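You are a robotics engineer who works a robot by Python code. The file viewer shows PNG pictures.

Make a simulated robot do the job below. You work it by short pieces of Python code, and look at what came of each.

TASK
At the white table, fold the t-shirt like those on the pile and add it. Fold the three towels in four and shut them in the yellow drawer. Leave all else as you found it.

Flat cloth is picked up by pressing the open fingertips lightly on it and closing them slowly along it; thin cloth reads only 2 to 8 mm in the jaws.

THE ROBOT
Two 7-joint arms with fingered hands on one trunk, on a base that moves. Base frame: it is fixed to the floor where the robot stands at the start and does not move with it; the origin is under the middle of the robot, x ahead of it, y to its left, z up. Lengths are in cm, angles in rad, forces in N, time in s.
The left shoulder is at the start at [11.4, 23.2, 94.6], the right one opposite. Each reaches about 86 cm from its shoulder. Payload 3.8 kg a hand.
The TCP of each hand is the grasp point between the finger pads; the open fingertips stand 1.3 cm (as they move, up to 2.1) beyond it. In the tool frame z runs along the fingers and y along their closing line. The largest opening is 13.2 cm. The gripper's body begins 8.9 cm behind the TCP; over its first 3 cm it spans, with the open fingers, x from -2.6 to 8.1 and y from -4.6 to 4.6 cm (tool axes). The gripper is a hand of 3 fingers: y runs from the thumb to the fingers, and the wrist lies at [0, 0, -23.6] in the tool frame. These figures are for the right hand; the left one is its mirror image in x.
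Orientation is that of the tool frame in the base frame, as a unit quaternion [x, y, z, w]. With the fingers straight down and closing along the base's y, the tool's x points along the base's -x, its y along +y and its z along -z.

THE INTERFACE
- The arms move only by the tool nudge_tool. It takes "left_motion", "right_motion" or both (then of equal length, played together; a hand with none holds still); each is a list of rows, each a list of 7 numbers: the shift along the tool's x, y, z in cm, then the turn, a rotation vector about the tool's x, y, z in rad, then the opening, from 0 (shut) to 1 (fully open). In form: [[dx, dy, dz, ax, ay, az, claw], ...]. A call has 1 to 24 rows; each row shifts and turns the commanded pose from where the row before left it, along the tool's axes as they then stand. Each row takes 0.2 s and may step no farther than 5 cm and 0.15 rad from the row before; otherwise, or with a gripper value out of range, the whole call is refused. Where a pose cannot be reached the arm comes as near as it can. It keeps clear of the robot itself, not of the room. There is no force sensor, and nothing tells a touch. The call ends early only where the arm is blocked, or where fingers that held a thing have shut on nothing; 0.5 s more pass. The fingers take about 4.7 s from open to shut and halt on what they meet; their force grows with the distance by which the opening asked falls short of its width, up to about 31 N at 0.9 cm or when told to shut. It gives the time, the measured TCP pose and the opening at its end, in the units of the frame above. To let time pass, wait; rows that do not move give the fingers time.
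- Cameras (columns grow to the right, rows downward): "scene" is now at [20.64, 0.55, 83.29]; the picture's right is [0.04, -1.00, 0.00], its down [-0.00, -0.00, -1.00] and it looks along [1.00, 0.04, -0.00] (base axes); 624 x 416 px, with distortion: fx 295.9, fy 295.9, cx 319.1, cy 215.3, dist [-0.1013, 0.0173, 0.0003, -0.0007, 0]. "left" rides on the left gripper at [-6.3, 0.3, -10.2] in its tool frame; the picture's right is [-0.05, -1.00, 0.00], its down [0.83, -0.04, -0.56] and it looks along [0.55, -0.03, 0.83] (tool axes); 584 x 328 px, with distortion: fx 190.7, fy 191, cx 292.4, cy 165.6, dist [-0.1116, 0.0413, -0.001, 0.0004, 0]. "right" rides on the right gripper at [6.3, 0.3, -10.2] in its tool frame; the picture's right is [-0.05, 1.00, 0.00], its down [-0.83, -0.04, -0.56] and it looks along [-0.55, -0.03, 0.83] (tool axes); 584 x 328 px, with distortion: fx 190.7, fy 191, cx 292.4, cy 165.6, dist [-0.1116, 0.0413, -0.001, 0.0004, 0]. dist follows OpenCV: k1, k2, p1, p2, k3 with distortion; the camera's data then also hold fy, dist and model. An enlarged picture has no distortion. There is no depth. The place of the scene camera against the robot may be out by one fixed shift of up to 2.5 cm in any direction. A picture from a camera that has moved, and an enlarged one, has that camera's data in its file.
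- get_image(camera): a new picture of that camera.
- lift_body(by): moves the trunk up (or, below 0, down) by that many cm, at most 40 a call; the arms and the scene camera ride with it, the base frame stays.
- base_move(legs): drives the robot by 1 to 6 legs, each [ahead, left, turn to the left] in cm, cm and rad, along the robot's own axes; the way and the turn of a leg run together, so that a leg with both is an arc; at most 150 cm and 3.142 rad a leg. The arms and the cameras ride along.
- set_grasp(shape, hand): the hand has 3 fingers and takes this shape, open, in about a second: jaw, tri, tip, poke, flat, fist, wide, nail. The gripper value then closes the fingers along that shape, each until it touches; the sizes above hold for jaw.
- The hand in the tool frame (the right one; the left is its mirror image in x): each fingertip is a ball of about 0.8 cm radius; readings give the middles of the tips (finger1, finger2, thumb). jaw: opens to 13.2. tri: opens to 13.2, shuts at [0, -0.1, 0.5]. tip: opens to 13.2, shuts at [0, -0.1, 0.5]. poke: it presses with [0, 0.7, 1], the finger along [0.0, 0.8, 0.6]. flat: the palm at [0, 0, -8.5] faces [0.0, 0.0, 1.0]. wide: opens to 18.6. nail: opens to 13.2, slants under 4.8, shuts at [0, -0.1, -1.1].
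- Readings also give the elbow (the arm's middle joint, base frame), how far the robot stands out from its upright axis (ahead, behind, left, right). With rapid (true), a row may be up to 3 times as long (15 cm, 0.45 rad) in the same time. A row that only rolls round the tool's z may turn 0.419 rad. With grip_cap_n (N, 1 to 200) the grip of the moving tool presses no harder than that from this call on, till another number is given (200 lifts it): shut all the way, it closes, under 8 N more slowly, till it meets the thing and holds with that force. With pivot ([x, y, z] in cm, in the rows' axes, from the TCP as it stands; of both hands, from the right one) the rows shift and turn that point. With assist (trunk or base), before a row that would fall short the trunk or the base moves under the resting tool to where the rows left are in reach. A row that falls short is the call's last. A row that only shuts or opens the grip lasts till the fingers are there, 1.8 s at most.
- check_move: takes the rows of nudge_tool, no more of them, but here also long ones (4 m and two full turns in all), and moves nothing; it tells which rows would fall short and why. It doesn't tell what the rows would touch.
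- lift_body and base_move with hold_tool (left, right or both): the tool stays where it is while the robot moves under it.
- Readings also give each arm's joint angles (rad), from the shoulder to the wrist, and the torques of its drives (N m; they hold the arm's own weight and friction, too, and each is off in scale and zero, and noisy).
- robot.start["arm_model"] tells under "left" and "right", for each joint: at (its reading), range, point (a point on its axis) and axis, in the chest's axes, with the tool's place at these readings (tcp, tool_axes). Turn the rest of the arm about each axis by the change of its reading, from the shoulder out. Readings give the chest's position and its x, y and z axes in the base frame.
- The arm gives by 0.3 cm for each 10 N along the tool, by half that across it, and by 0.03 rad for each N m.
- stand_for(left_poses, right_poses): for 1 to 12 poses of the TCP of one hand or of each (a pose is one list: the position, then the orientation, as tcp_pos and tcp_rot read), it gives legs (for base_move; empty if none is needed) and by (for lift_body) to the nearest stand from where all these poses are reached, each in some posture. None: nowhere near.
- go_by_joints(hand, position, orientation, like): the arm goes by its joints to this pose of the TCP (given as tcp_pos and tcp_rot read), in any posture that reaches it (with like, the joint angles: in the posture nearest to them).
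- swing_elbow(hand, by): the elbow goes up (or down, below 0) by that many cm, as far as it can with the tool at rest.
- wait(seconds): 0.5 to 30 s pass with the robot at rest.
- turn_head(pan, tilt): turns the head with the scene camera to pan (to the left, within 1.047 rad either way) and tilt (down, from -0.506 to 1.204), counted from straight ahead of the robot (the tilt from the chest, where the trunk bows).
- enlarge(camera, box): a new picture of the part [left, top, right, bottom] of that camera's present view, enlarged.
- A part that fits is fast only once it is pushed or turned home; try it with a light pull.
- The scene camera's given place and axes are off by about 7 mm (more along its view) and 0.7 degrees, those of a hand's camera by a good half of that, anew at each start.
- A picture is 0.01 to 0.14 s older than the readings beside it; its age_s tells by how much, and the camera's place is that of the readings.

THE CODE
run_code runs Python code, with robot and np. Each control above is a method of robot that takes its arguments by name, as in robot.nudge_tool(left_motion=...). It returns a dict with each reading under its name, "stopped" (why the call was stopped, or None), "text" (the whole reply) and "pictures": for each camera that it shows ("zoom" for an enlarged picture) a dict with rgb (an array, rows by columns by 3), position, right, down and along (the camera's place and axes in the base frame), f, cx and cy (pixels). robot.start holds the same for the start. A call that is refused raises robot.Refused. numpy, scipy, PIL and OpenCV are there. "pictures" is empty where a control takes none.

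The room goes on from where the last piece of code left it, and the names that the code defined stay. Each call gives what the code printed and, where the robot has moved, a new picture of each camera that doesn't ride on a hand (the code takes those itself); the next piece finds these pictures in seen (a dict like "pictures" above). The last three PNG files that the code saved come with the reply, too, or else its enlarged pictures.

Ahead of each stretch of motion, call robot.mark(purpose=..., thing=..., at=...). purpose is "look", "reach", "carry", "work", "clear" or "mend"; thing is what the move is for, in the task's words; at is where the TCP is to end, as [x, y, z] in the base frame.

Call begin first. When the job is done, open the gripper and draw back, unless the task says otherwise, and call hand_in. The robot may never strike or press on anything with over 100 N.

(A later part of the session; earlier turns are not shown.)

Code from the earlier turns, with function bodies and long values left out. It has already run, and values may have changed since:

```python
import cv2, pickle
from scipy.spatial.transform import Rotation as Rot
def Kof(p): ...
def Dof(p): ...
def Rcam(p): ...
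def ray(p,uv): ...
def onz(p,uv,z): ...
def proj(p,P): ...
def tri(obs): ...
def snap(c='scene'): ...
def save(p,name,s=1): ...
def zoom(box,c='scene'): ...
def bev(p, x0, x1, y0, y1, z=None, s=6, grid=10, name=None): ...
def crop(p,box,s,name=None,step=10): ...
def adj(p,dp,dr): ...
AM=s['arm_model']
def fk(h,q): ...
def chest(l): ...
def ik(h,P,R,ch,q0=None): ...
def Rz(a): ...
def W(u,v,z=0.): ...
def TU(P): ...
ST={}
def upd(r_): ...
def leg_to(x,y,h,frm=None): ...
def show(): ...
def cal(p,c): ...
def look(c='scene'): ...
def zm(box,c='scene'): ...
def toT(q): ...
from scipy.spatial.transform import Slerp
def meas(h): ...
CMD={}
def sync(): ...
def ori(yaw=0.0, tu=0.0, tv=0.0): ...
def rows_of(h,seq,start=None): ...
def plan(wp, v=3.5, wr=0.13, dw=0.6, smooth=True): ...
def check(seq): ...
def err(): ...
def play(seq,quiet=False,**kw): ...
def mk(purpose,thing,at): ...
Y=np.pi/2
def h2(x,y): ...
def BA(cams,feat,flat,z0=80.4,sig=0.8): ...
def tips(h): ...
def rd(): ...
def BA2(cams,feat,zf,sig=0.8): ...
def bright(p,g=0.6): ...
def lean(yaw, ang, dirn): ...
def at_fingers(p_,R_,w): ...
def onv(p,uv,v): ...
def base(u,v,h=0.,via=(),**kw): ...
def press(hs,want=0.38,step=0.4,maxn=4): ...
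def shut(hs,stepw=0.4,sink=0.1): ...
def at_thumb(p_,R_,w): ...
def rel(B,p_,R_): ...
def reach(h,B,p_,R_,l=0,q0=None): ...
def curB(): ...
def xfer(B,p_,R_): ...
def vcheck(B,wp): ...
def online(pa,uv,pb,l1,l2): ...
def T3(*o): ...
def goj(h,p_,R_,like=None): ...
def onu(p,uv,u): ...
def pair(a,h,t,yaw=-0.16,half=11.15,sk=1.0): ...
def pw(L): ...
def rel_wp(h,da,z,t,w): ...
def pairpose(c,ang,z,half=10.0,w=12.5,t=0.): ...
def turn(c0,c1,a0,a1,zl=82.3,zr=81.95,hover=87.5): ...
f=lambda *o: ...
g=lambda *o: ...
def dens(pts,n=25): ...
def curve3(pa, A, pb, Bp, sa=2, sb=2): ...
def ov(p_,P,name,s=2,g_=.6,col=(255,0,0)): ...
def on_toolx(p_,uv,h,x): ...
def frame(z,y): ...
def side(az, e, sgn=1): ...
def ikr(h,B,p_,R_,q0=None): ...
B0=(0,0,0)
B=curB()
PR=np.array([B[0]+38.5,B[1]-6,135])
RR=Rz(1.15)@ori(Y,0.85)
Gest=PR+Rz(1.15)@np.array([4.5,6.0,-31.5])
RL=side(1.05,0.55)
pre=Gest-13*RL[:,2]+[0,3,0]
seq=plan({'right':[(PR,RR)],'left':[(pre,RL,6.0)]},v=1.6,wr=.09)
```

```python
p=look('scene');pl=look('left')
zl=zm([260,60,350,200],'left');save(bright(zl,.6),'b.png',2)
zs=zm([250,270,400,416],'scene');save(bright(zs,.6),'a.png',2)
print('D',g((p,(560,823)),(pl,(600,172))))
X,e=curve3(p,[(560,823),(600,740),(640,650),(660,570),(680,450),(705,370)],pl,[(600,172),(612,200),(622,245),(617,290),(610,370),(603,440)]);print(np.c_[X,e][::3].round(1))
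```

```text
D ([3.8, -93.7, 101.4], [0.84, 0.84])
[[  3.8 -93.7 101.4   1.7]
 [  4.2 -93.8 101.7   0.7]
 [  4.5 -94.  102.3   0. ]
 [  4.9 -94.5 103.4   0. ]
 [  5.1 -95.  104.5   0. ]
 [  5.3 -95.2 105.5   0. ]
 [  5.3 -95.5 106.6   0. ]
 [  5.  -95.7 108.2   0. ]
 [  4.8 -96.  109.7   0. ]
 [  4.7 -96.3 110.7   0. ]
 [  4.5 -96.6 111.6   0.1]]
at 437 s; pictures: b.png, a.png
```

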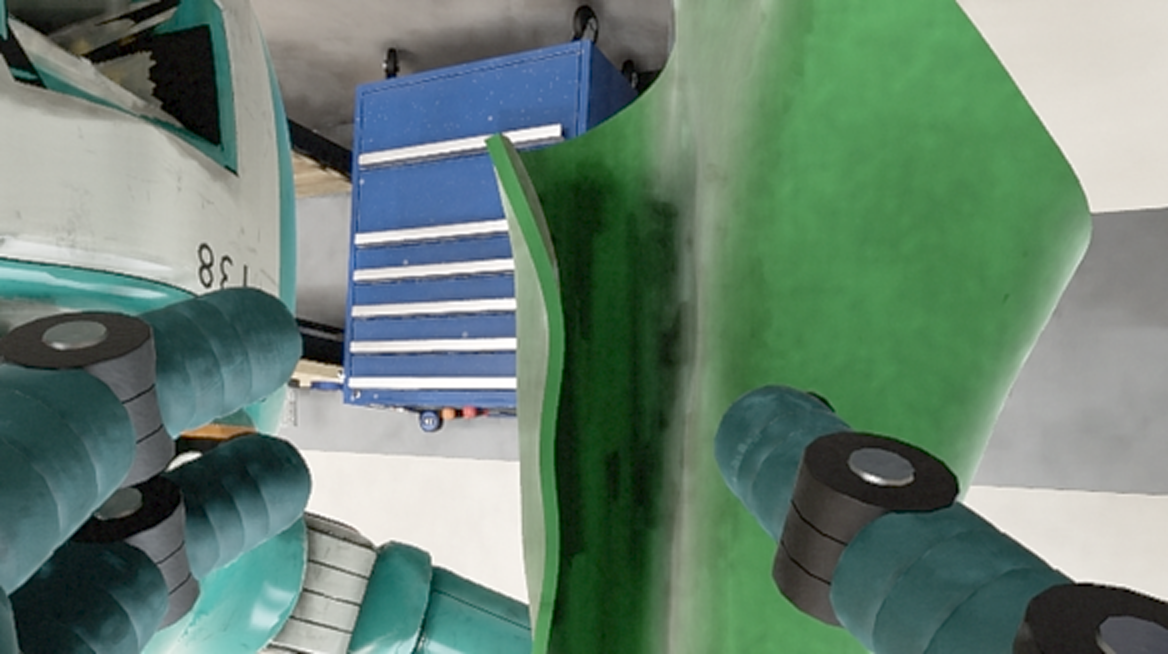

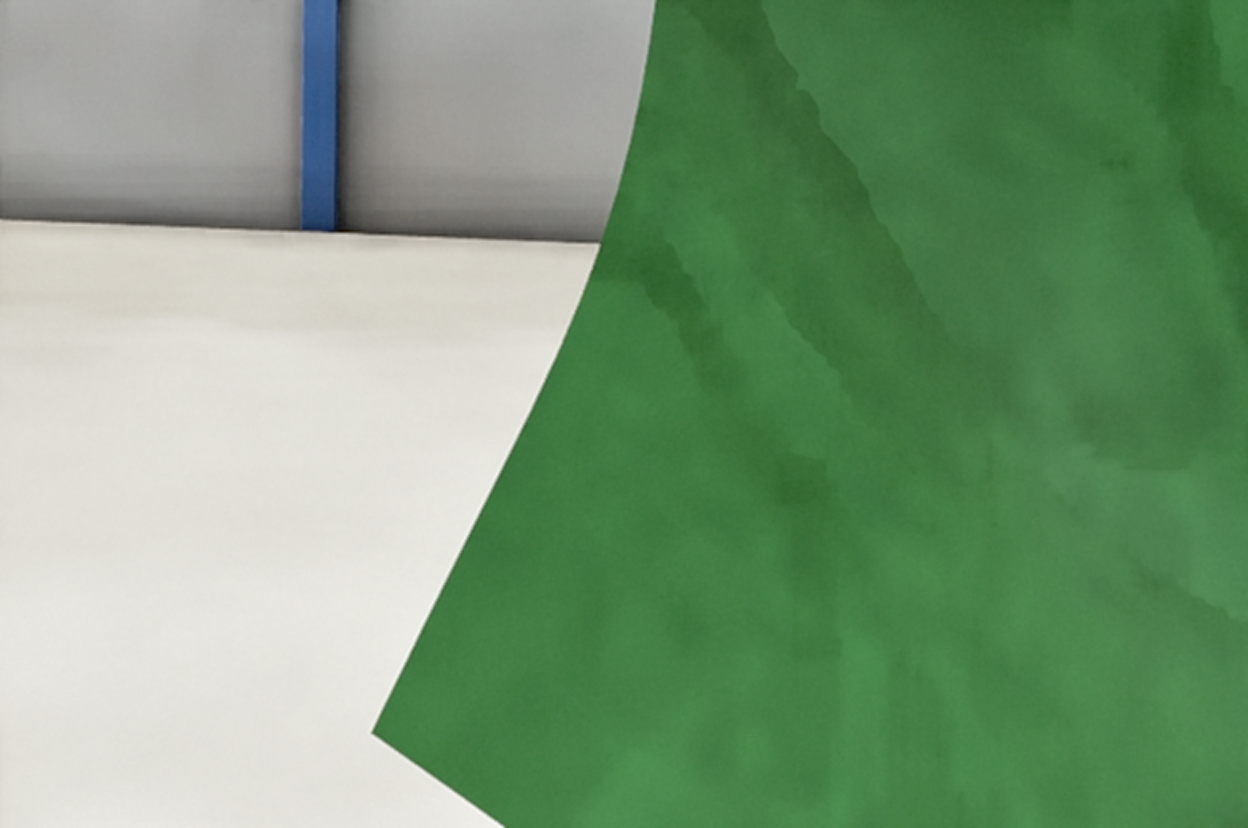

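```python
def gmask(p_,col='green'):
    hsv=cv2.cvtColor(p_['rgb'],cv2.COLOR_RGB2HSV);h_,s_,v_=[hsv[...,i].astype(int) for i in range(3)]
    if col=='green': return (h_>40)&(h_<75)&(s_>70)
    if col=='orange': return ((h_<20)|(h_>170))&(s_>110)
    if col=='teal': return (h_>82)&(h_<100)&(s_>90)
for i in range(4):
    zs=zm([250,270,400,416],'scene');m=gmask(zs);ys,xs=np.nonzero(m);k=xs.argmin();cs=(xs[k],ys[k])
    zl=zm([260,60,350,200],'left');m=gmask(zl);m[:, :200]=0;m[140:]=0;ys,xs=np.nonzero(m);k=xs.argmin();cl=(xs[k]+3,ys[k])
    print(cs,cl,f((zs,cs),(zl,cl)))
save(bright(zl,.6),'b.png',2);save(bright(zs,.6),'a.png',2)
print(zs['position'],zl['position'])
tl=tips('left');print(tl.round(1));p=look('scene');print((proj(p,tl)*2).round())
```

```text
(np.int64(187), np.int64(364)) (np.int64(246), np.int64(70)) ([2.6, -93.5, 102.0], [0.13, 0.13])
(np.int64(187), np.int64(364)) (np.int64(246), np.int64(70)) ([2.6, -93.5, 102.0], [0.13, 0.13])
(np.int64(187), np.int64(364)) (np.int64(246), np.int64(70)) ([2.6, -93.5, 102.0], [0.13, 0.13])
(np.int64(187), np.int64(364)) (np.int64(246), np.int64(70)) ([2.6, -93.5, 102.0], [0.13, 0.13])
[ -9.84 -96.23 110.16] [ 14.52 -74.21 110.53]
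[[  5.5 -82.6 109. ]
 [  4.8 -83.7 111.1]
 [ 11.8 -86.9 110. ]]
[[221. 467.]
 [235. 395.]
 [447. 432.]]
at 437 s; pictures: b.png, a.png
```

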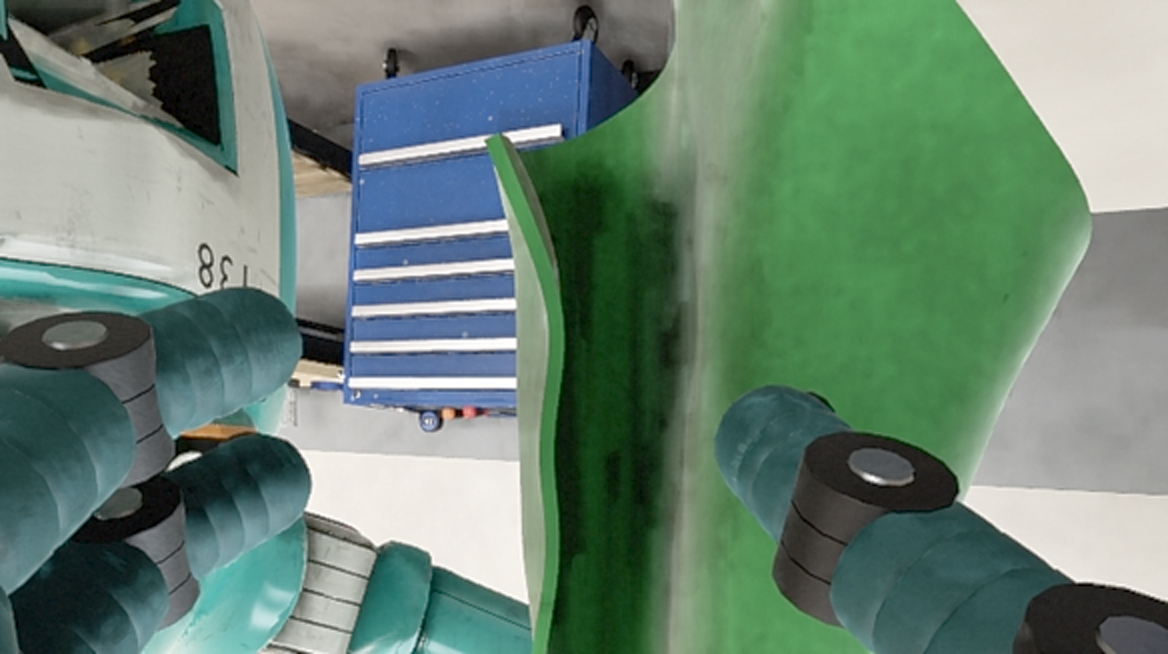

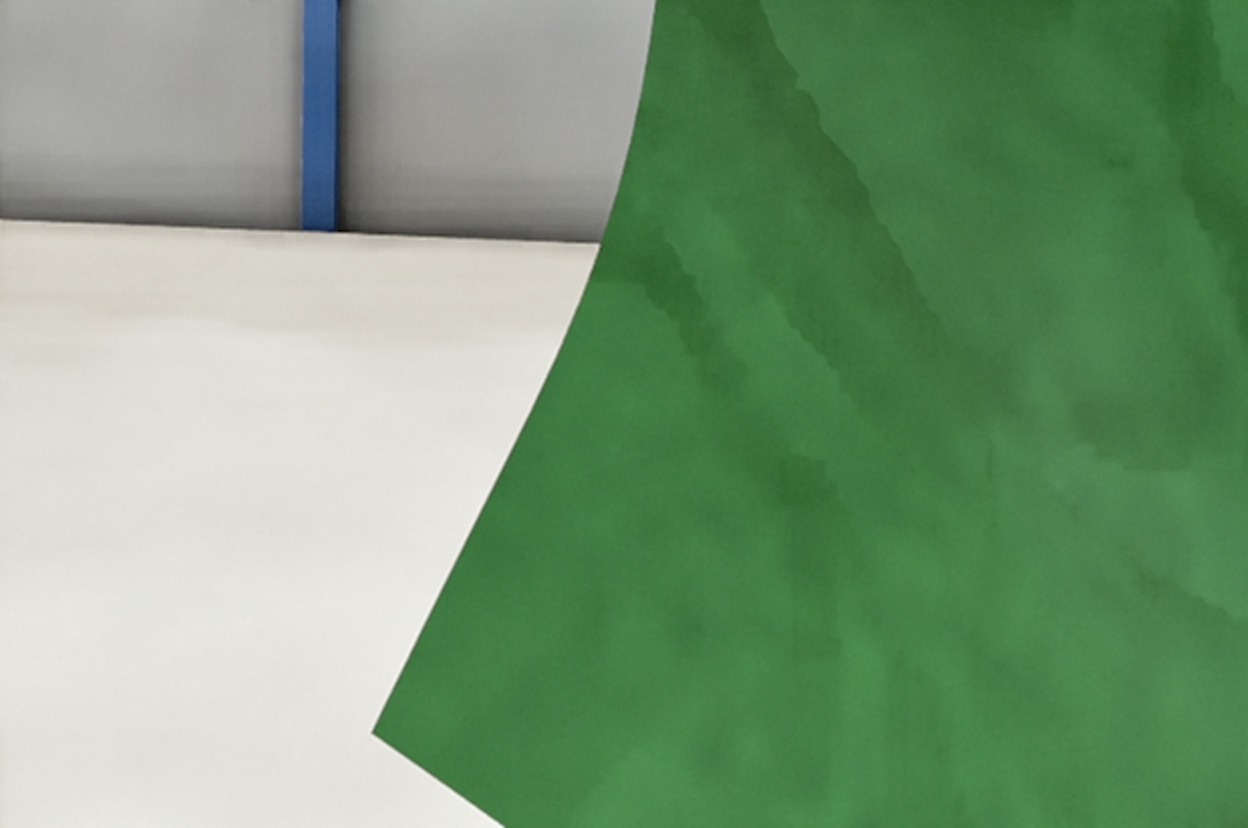

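```python
sync()
G=np.array([3.4,-94.6,104.35])+2.0*RL[:,2]
mk('reach','green towel',G)
seq=plan({'left':[(G-4.5*RL[:,2],RL,5.5),(G,RL,4.0),(G,RL,0.0)]},v=[2.5,1.4,1],dw=0.55)
if 'every row' in check(seq):
    play(seq);play({'left':[(CMD['left'][0],RL,0.)]});rd()
    zl=zm([200,70,400,230],'left');save(bright(zl,.6),'b.png',2)
    p=look('scene');save(bright(p,.7),'a.png',2)
```

```text
check: every row is in reach
left fingertips at the last pose, as now bent (base frame): [[60.0, -63.4, 102.1], [59.3, -64.4, 104.1], [66.1, -68.0, 103.2]]
rows 15 {'left': ([-0.01, -0.0, 0.06], 0.004, 1.03), 'right': ([0.0, 0.0, 0.0], 0.0, 0.0)}
rows 1 {'left': ([-0.01, -0.0, 0.06], 0.004, 1.02), 'right': ([0.0, 0.0, 0.0], 0.0, 0.0)}
  left dz 0.06 w 1.02 tips [ 0.95  0.37  0.72  0.22 -0.46  0.04] tq [13.67, 5.81, 6.32, 1.48, 0.67, 0.44, -0.03]
  right dz 0.0 w 0.0 tips [ 0.4   0.5   0.53  0.61 -0.29  0.34] tq [12.82, 3.56, 4.7, -2.72, -0.04, 0.78, -0.06]
at 442 s; pictures: scene, b.png, a.png
```

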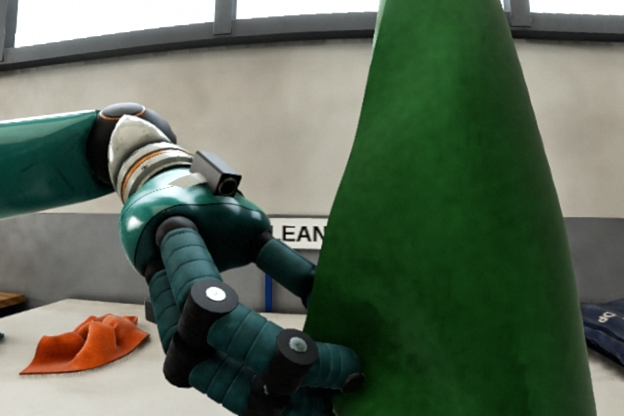

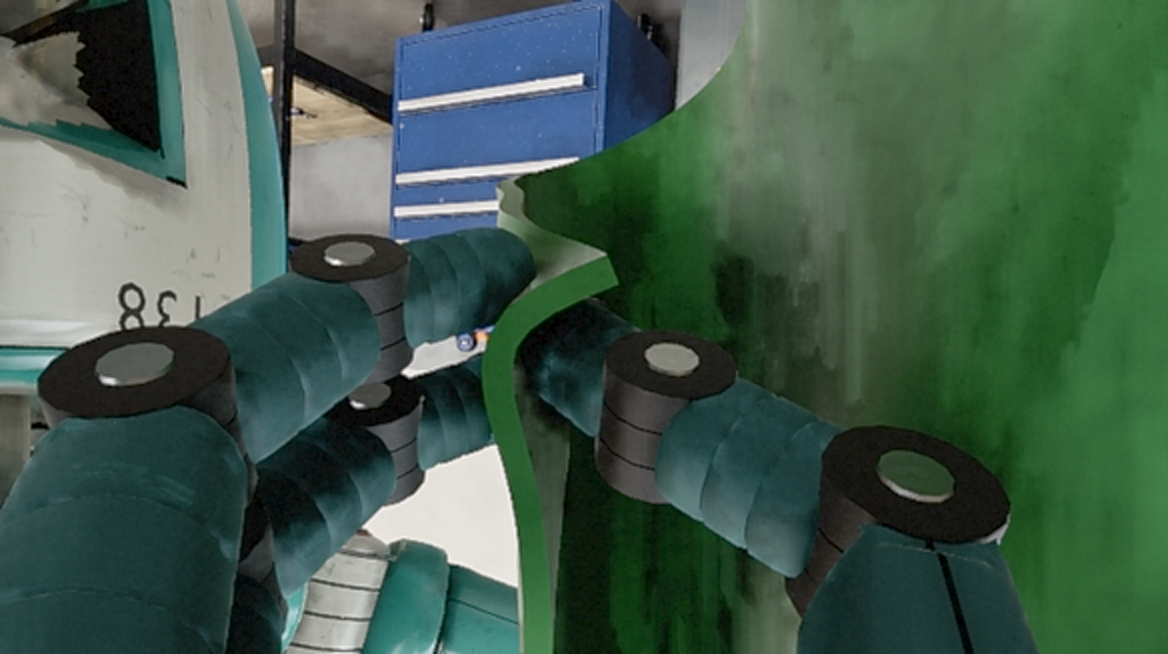

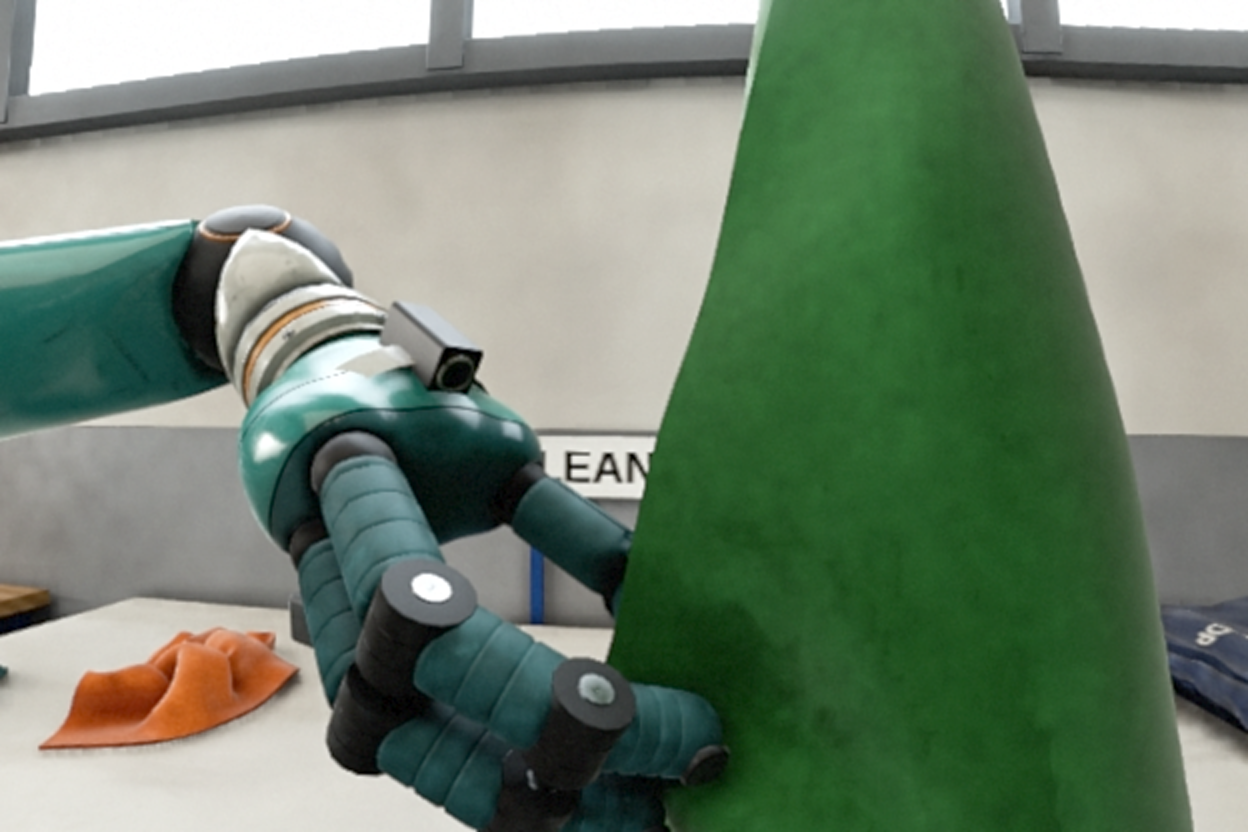

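```python
sync()
def spread(c,half,t=0.3,n=4,dmax=None):
    a0,b0=CMD['left'],CMD['right'];m0=(a0[0]+b0[0])/2;d0=a0[0]-b0[0];d1=np.array([0,2*half,0.])
    SL=Slerp([0,1],Rot.from_matrix([a0[1],ori(Y,t)]));SR=Slerp([0,1],Rot.from_matrix([b0[1],ori(Y,t)]))
    wp={'left':[],'right':[]}
    for i in range(1,n+1):
        s=i/n;d=d0/np.linalg.norm(d0)*(1-s)+d1/np.linalg.norm(d1)*s;d/=np.linalg.norm(d)
        L=np.linalg.norm(d0)*(1-s)+2*half*s-2.5*np.sin(np.pi*s);m=m0*(1-s)+np.array(c)*s
        wp['left'].append((m+d*L/2,SL(s).as_matrix()));wp['right'].append((m-d*L/2,SR(s).as_matrix()))
    return wp
mk('work','green towel',(12,-98,115))
seq=plan(spread((12,-98,115),16.4),v=2.0,wr=.1)
if 'every row' in check(seq):
    play(seq);upd(robot.turn_head(pan=0.0,tilt=0.12));show()
    p=look('scene');save(bright(p,.7),'a.png',2)
    pl=look('left');pr=look('right')
    save(np.vstack([bright(pl['rgb'],.7),bright(pr['rgb'],.7)]),'b.png',2)
```

```text
check: every row is in reach
left fingertips at the last pose, as now bent (base frame): [[72.6, -50.4, 114.4], [72.5, -52.8, 114.6], [73.8, -51.7, 115.1]]
right fingertips at the last pose, as now bent (base frame): [[71.0, -85.5, 114.4], [71.1, -83.1, 114.3], [71.7, -84.4, 114.7]]
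rows 13 {'left': ([0.02, 0.01, 0.01], 0.006, 0.97), 'right': ([-0.03, 0.05, -0.03], 0.006, 0.0)}
left T [ 12.   -81.59 114.98] rot [-0.68, 0.718, -0.109, 0.101] w 0.97 q [1.705, 1.115, -0.946, 1.967, 1.653, -1.773, -1.894]
right T [  11.96 -114.36  115.02] rot [-0.68, 0.718, -0.11, 0.101] w 0.0 q [1.787, 1.152, -1.059, 1.97, 1.689, -1.7, -1.911]
base [28.6, -65.34, -0.06] [-31.79 -97.92   0.  ] trunk [-48.1, 0.0] clock 446.7
at 449 s; pictures: scene, a.png, b.png
```

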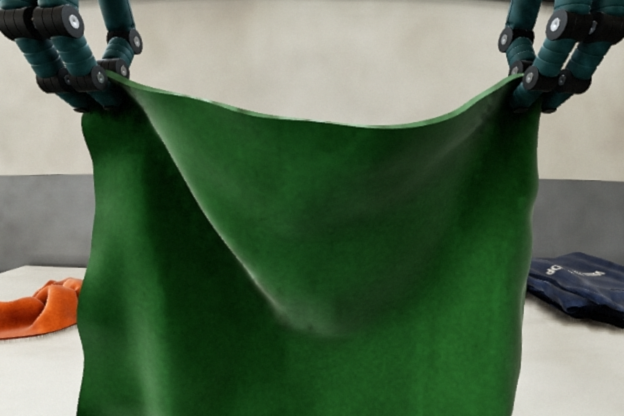

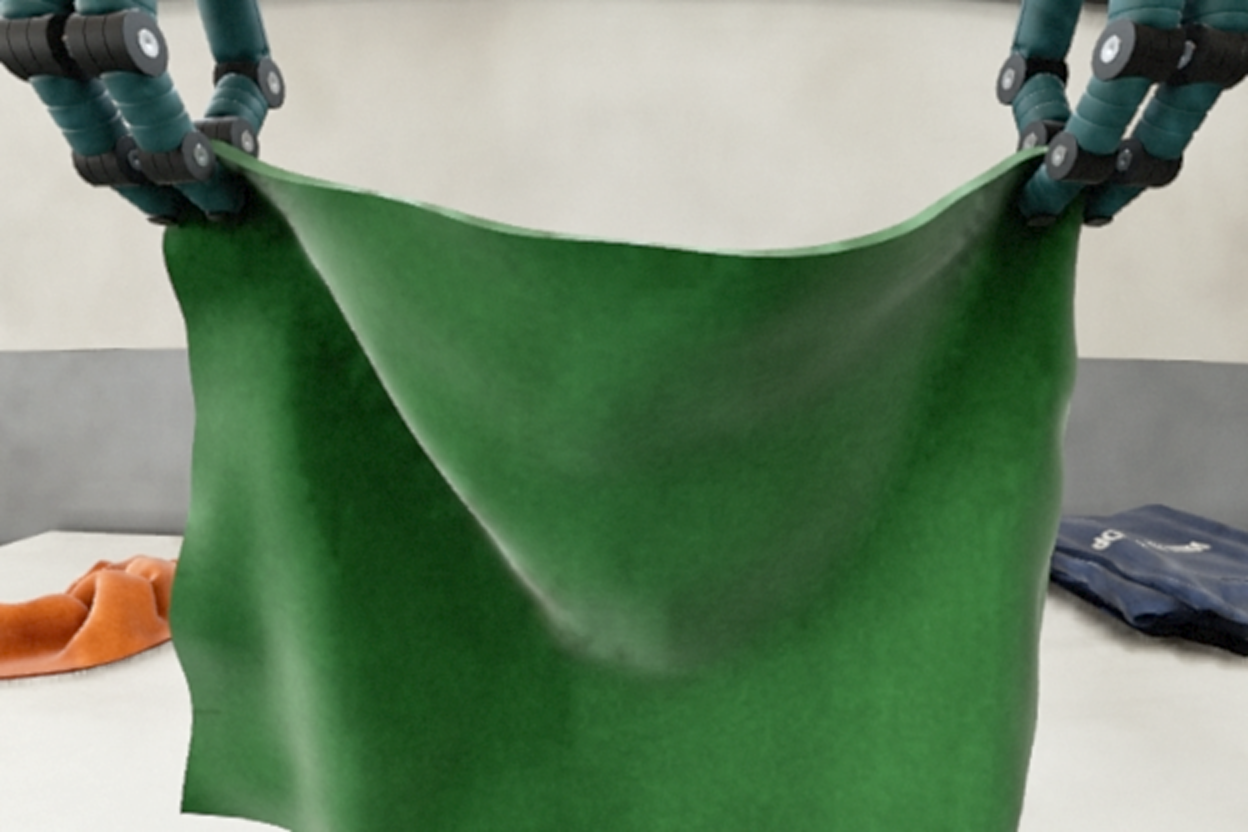

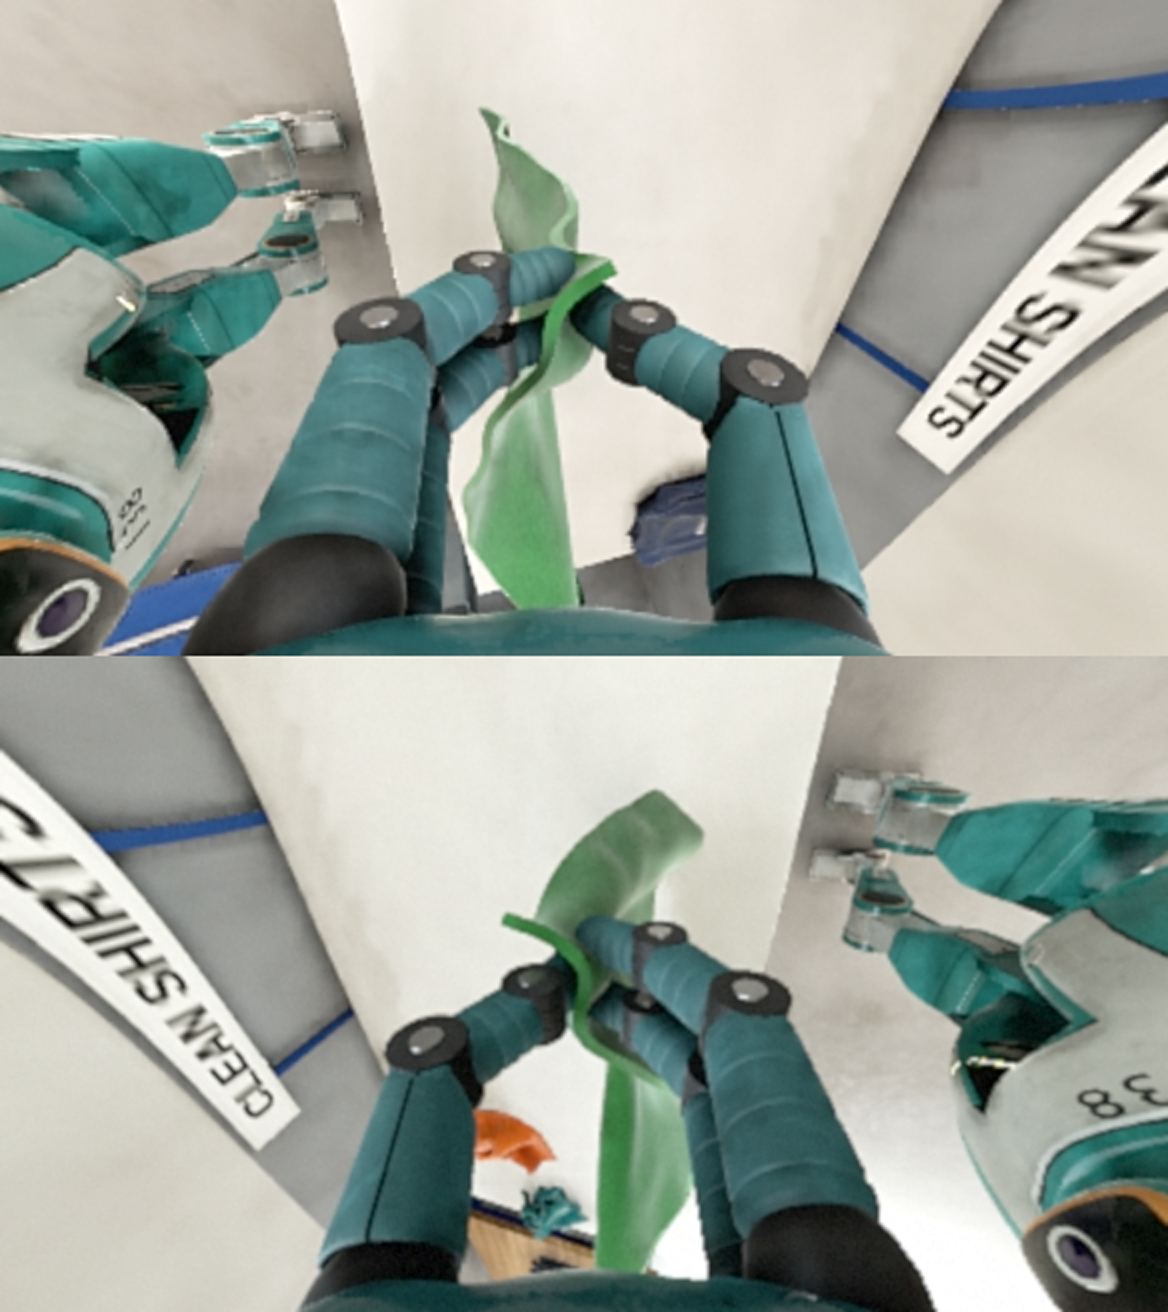

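```python
sync()
vc=-98.0;hf=17.6
def both(L,vc,hf): return {'left':[((u,vc+hf,z),ori(Y,t)) for u,z,t in L],'right':[((u,vc-hf,z),ori(Y,t)) for u,z,t in L]}
mk('work','green towel',(29,vc,93))
seq=plan(both([(12,110,.15),(15,106,.05),(22,99.5,0),(29,93,.1)],vc,hf),v=[1.5,1.6,1.8,1.8])
if 'every row' in check(seq):
    play(seq);upd(robot.turn_head(pan=0.0,tilt=0.55))
    p=look('scene');save(bright(p,.7),'a.png',2)
    pl=look('left');pr=look('right')
    save(np.vstack([bright(pl['rgb'],.7),bright(pr['rgb'],.7)]),'b.png',2)
    save(bev(p,-3,45,-128,-68,z=80.3,s=14,grid=5),'c.png')
```

```text
check: every row is in reach
left fingertips at the last pose, as now bent (base frame): [[89.6, -50.3, 92.6], [89.5, -52.7, 92.7], [90.9, -51.6, 93.1]]
right fingertips at the last pose, as now bent (base frame): [[87.7, -87.7, 92.4], [88.1, -85.4, 92.3], [88.7, -86.6, 92.6]]
rows 18 {'left': ([0.12, -0.06, 0.04], 0.005, 0.94), 'right': ([0.07, 0.06, 0.02], 0.006, 0.0)}
at 455 s; pictures: scene, a.png, b.png, c.png
```

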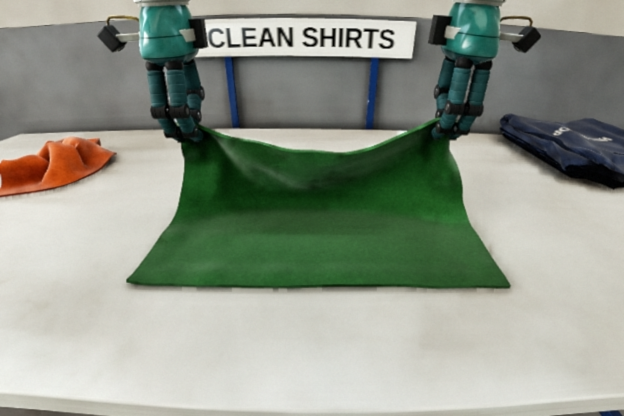

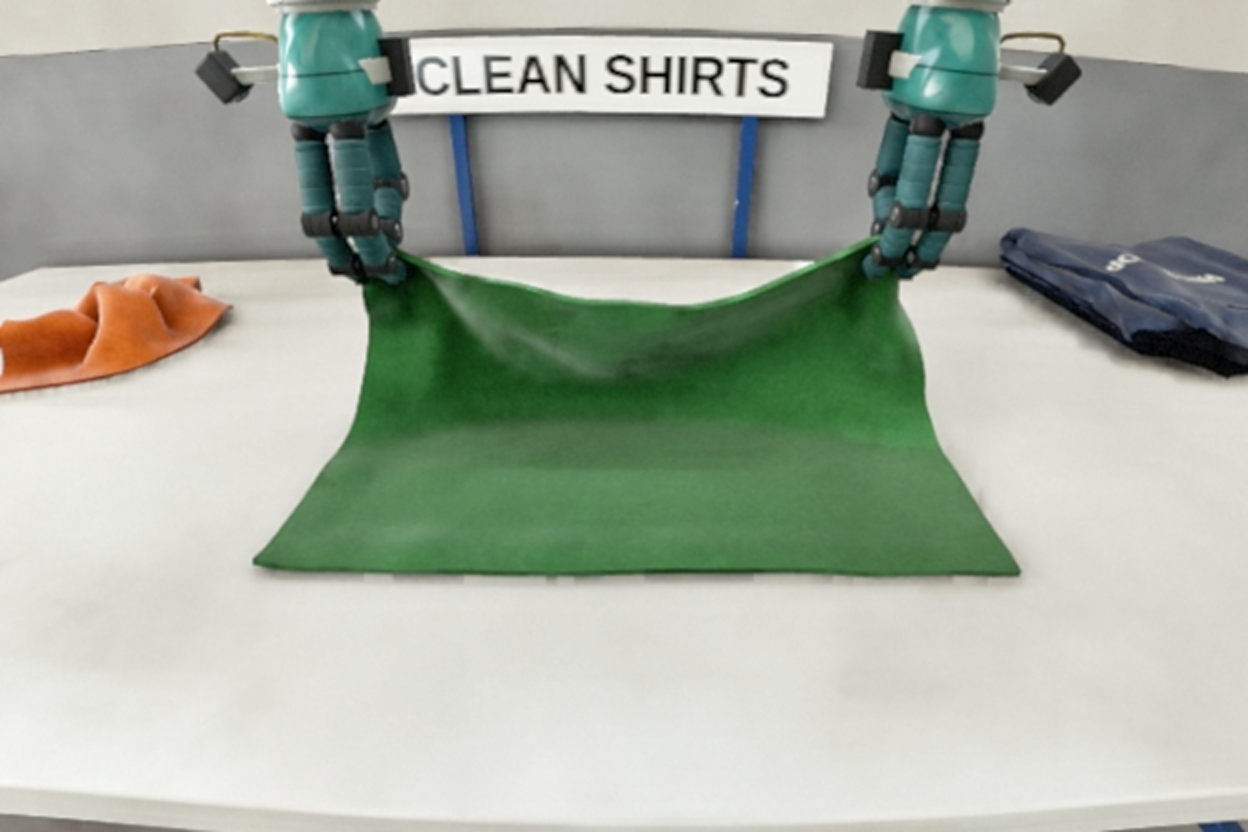

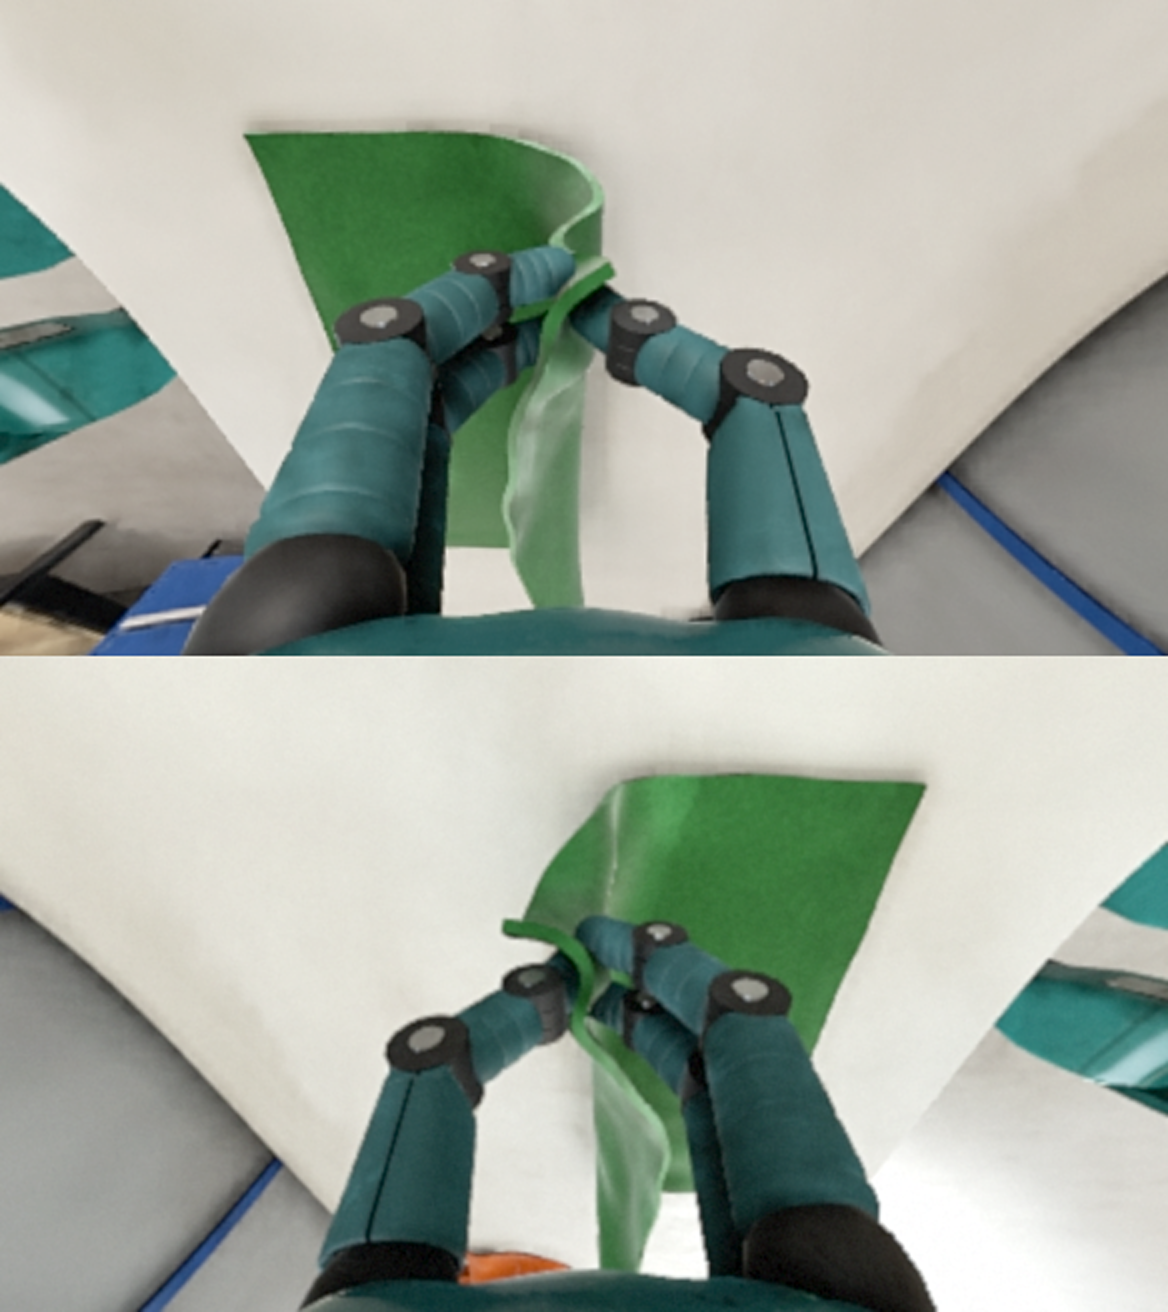

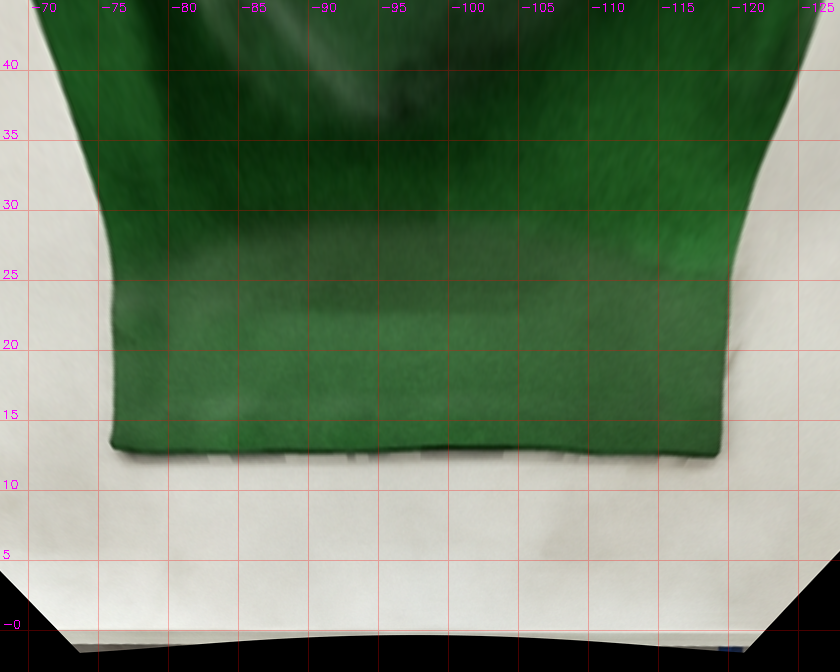

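```python
vc=-97.8;hf=18.7
mk('work','green towel',(15.2,vc,84.2))
seq=plan(both([(24.5,92.3,.42),(19.3,89,.78),(15.2,84.3,1.02)],vc,hf),v=[1.5,1.5,1.3],wr=.11)
if 'every row' in check(seq):
    play(seq)
    p=look('scene');save(bright(p,.7),'a.png',2)
    pl=look('left');pr=look('right')
    save(np.vstack([bright(pl['rgb'],.7),bright(pr['rgb'],.7)]),'b.png',2)
    save(bev(p,-3,45,-128,-68,z=80.3,s=14,grid=5),'c.png')
```

```text
check: every row is in reach
left fingertips at the last pose, as now bent (base frame): [[76.5, -48.2, 83.4], [76.4, -50.6, 83.5], [76.9, -49.4, 84.7]]
right fingertips at the last pose, as now bent (base frame): [[74.5, -87.8, 83.6], [74.8, -85.4, 83.7], [75.0, -86.6, 84.4]]
rows 13 {'left': ([0.03, -0.03, 0.07], 0.006, 0.92), 'right': ([0.04, 0.13, 0.02], 0.004, 0.0)}
at 458 s; pictures: scene, a.png, b.png, c.png
```

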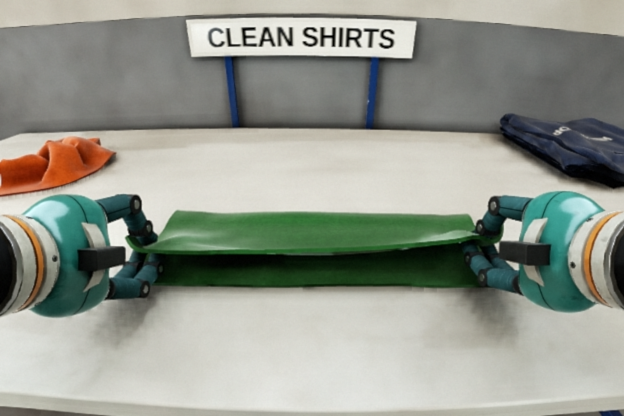

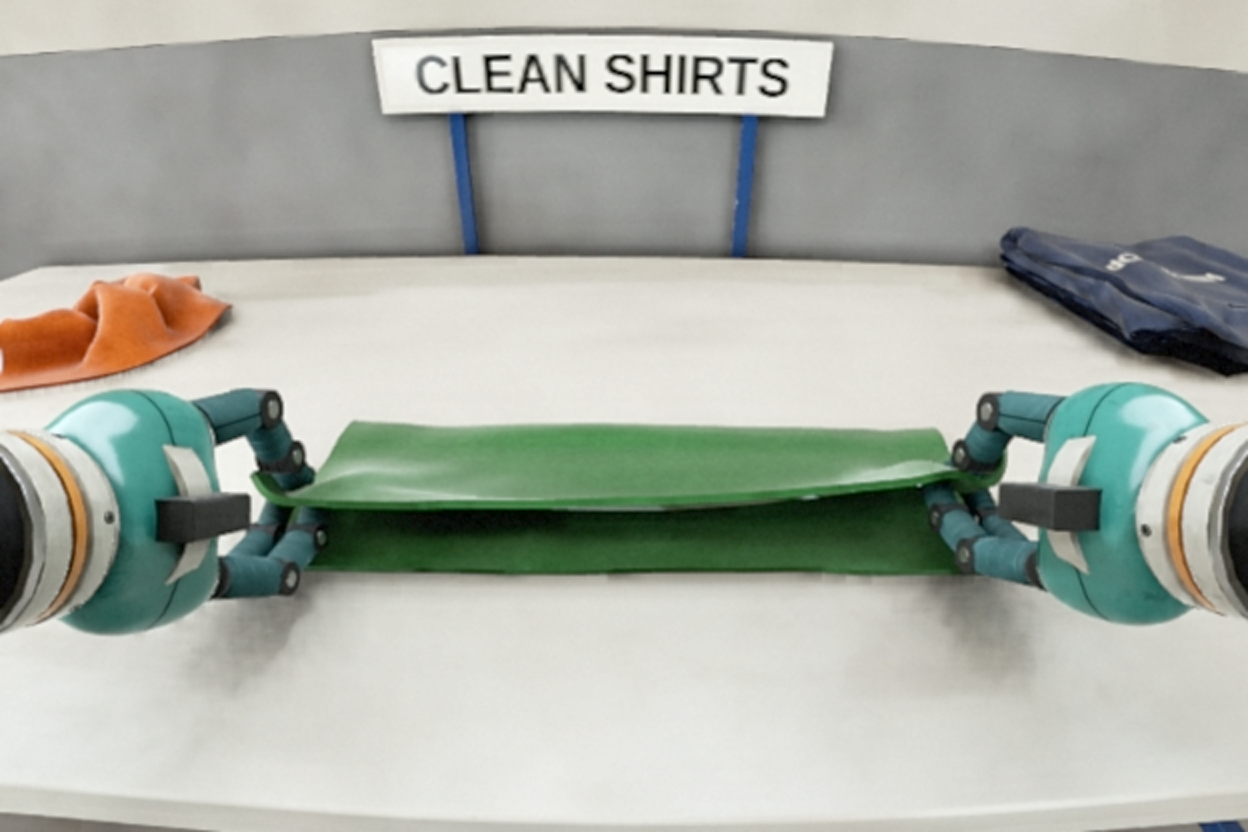

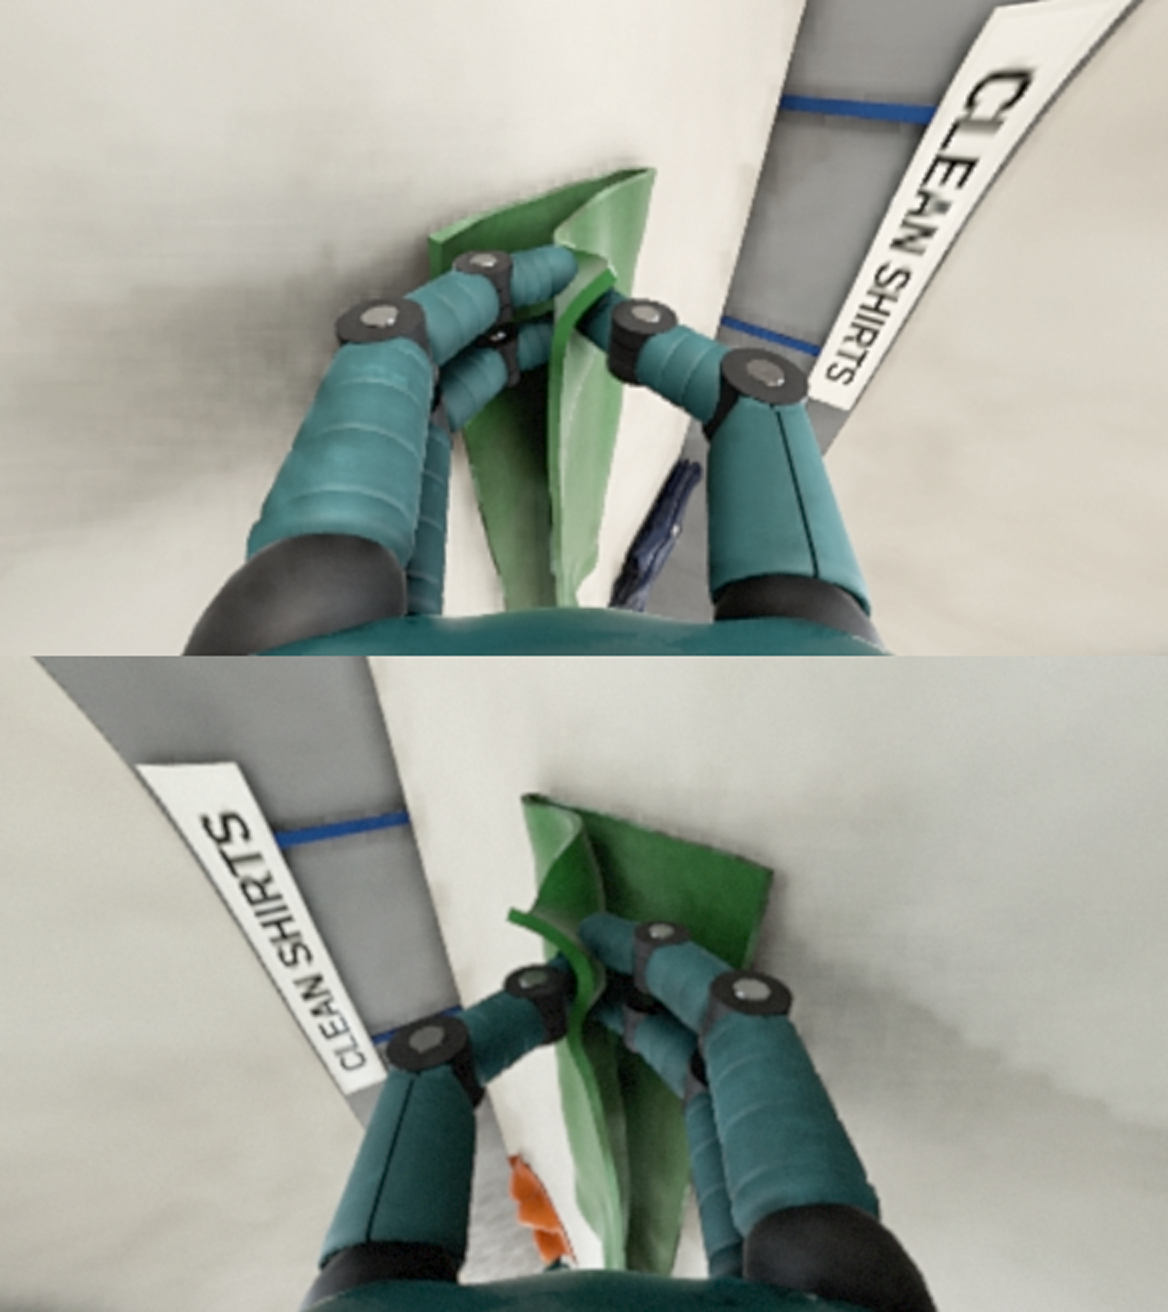

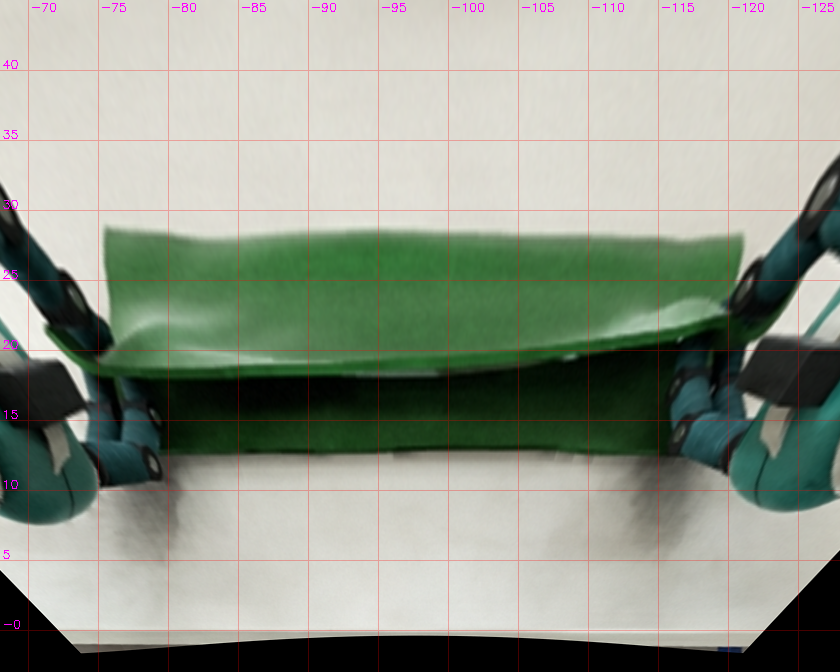

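```python
print(on_toolx(pl,[h2(612,270)],'left',-2.6).round(1),on_toolx(pr,[h2(512,913-656)],'right',2.6).round(1))
mk('clear','green towel',(8,vc,90))
wp={'left':[((15.0,vc+hf,84.1),ori(Y,1.02),0),((15,vc+hf,84.3),ori(Y,1.0),2.8),((9.5,vc+hf+.5,84.6),ori(Y,.75),3.6),((9,vc+hf+3,91),ori(Y,.5),5)],
    'right':[((14.3,vc-hf,84.0),ori(Y,1.02),0),((14.3,vc-hf,84.2),ori(Y,1.0),2.8),((9.2,vc-hf-.5,84.6),ori(Y,.75),3.6),((9,vc-hf-3,91),ori(Y,.5),5)]}
seq=plan(wp,v=[1,1,1.5,3],dw=.6)
if 'every row' in check(seq):
    play(seq)
    p=look('scene');zs=zm([100,160,540,330],'scene');save(bright(zs,.7),'a.png',2)
    pl=look('left');pr=look('right')
    save(np.vstack([bright(pl['rgb'],.7),bright(pr['rgb'],.7)]),'b.png',2)
    save(bev(p,-3,45,-128,-68,z=81,s=14,grid=5),'c.png')
```

```text
[[-2.6 -0.6 -2.2]] [[ 2.6 -1.8 -1.4]]
check: every row is in reach
left fingertips at the last pose, as now bent (base frame): [[70.1, -44.8, 90.3], [70.0, -47.2, 90.4], [71.1, -46.0, 91.2]]
right fingertips at the last pose, as now bent (base frame): [[67.7, -90.4, 90.1], [68.0, -88.0, 90.2], [68.4, -89.2, 90.8]]
rows 12 {'left': ([0.05, -0.0, -0.05], 0.007, 4.94), 'right': ([0.01, 0.15, 0.01], 0.005, 4.94)}
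at 461 s; pictures: scene, a.png, b.png, c.png
```

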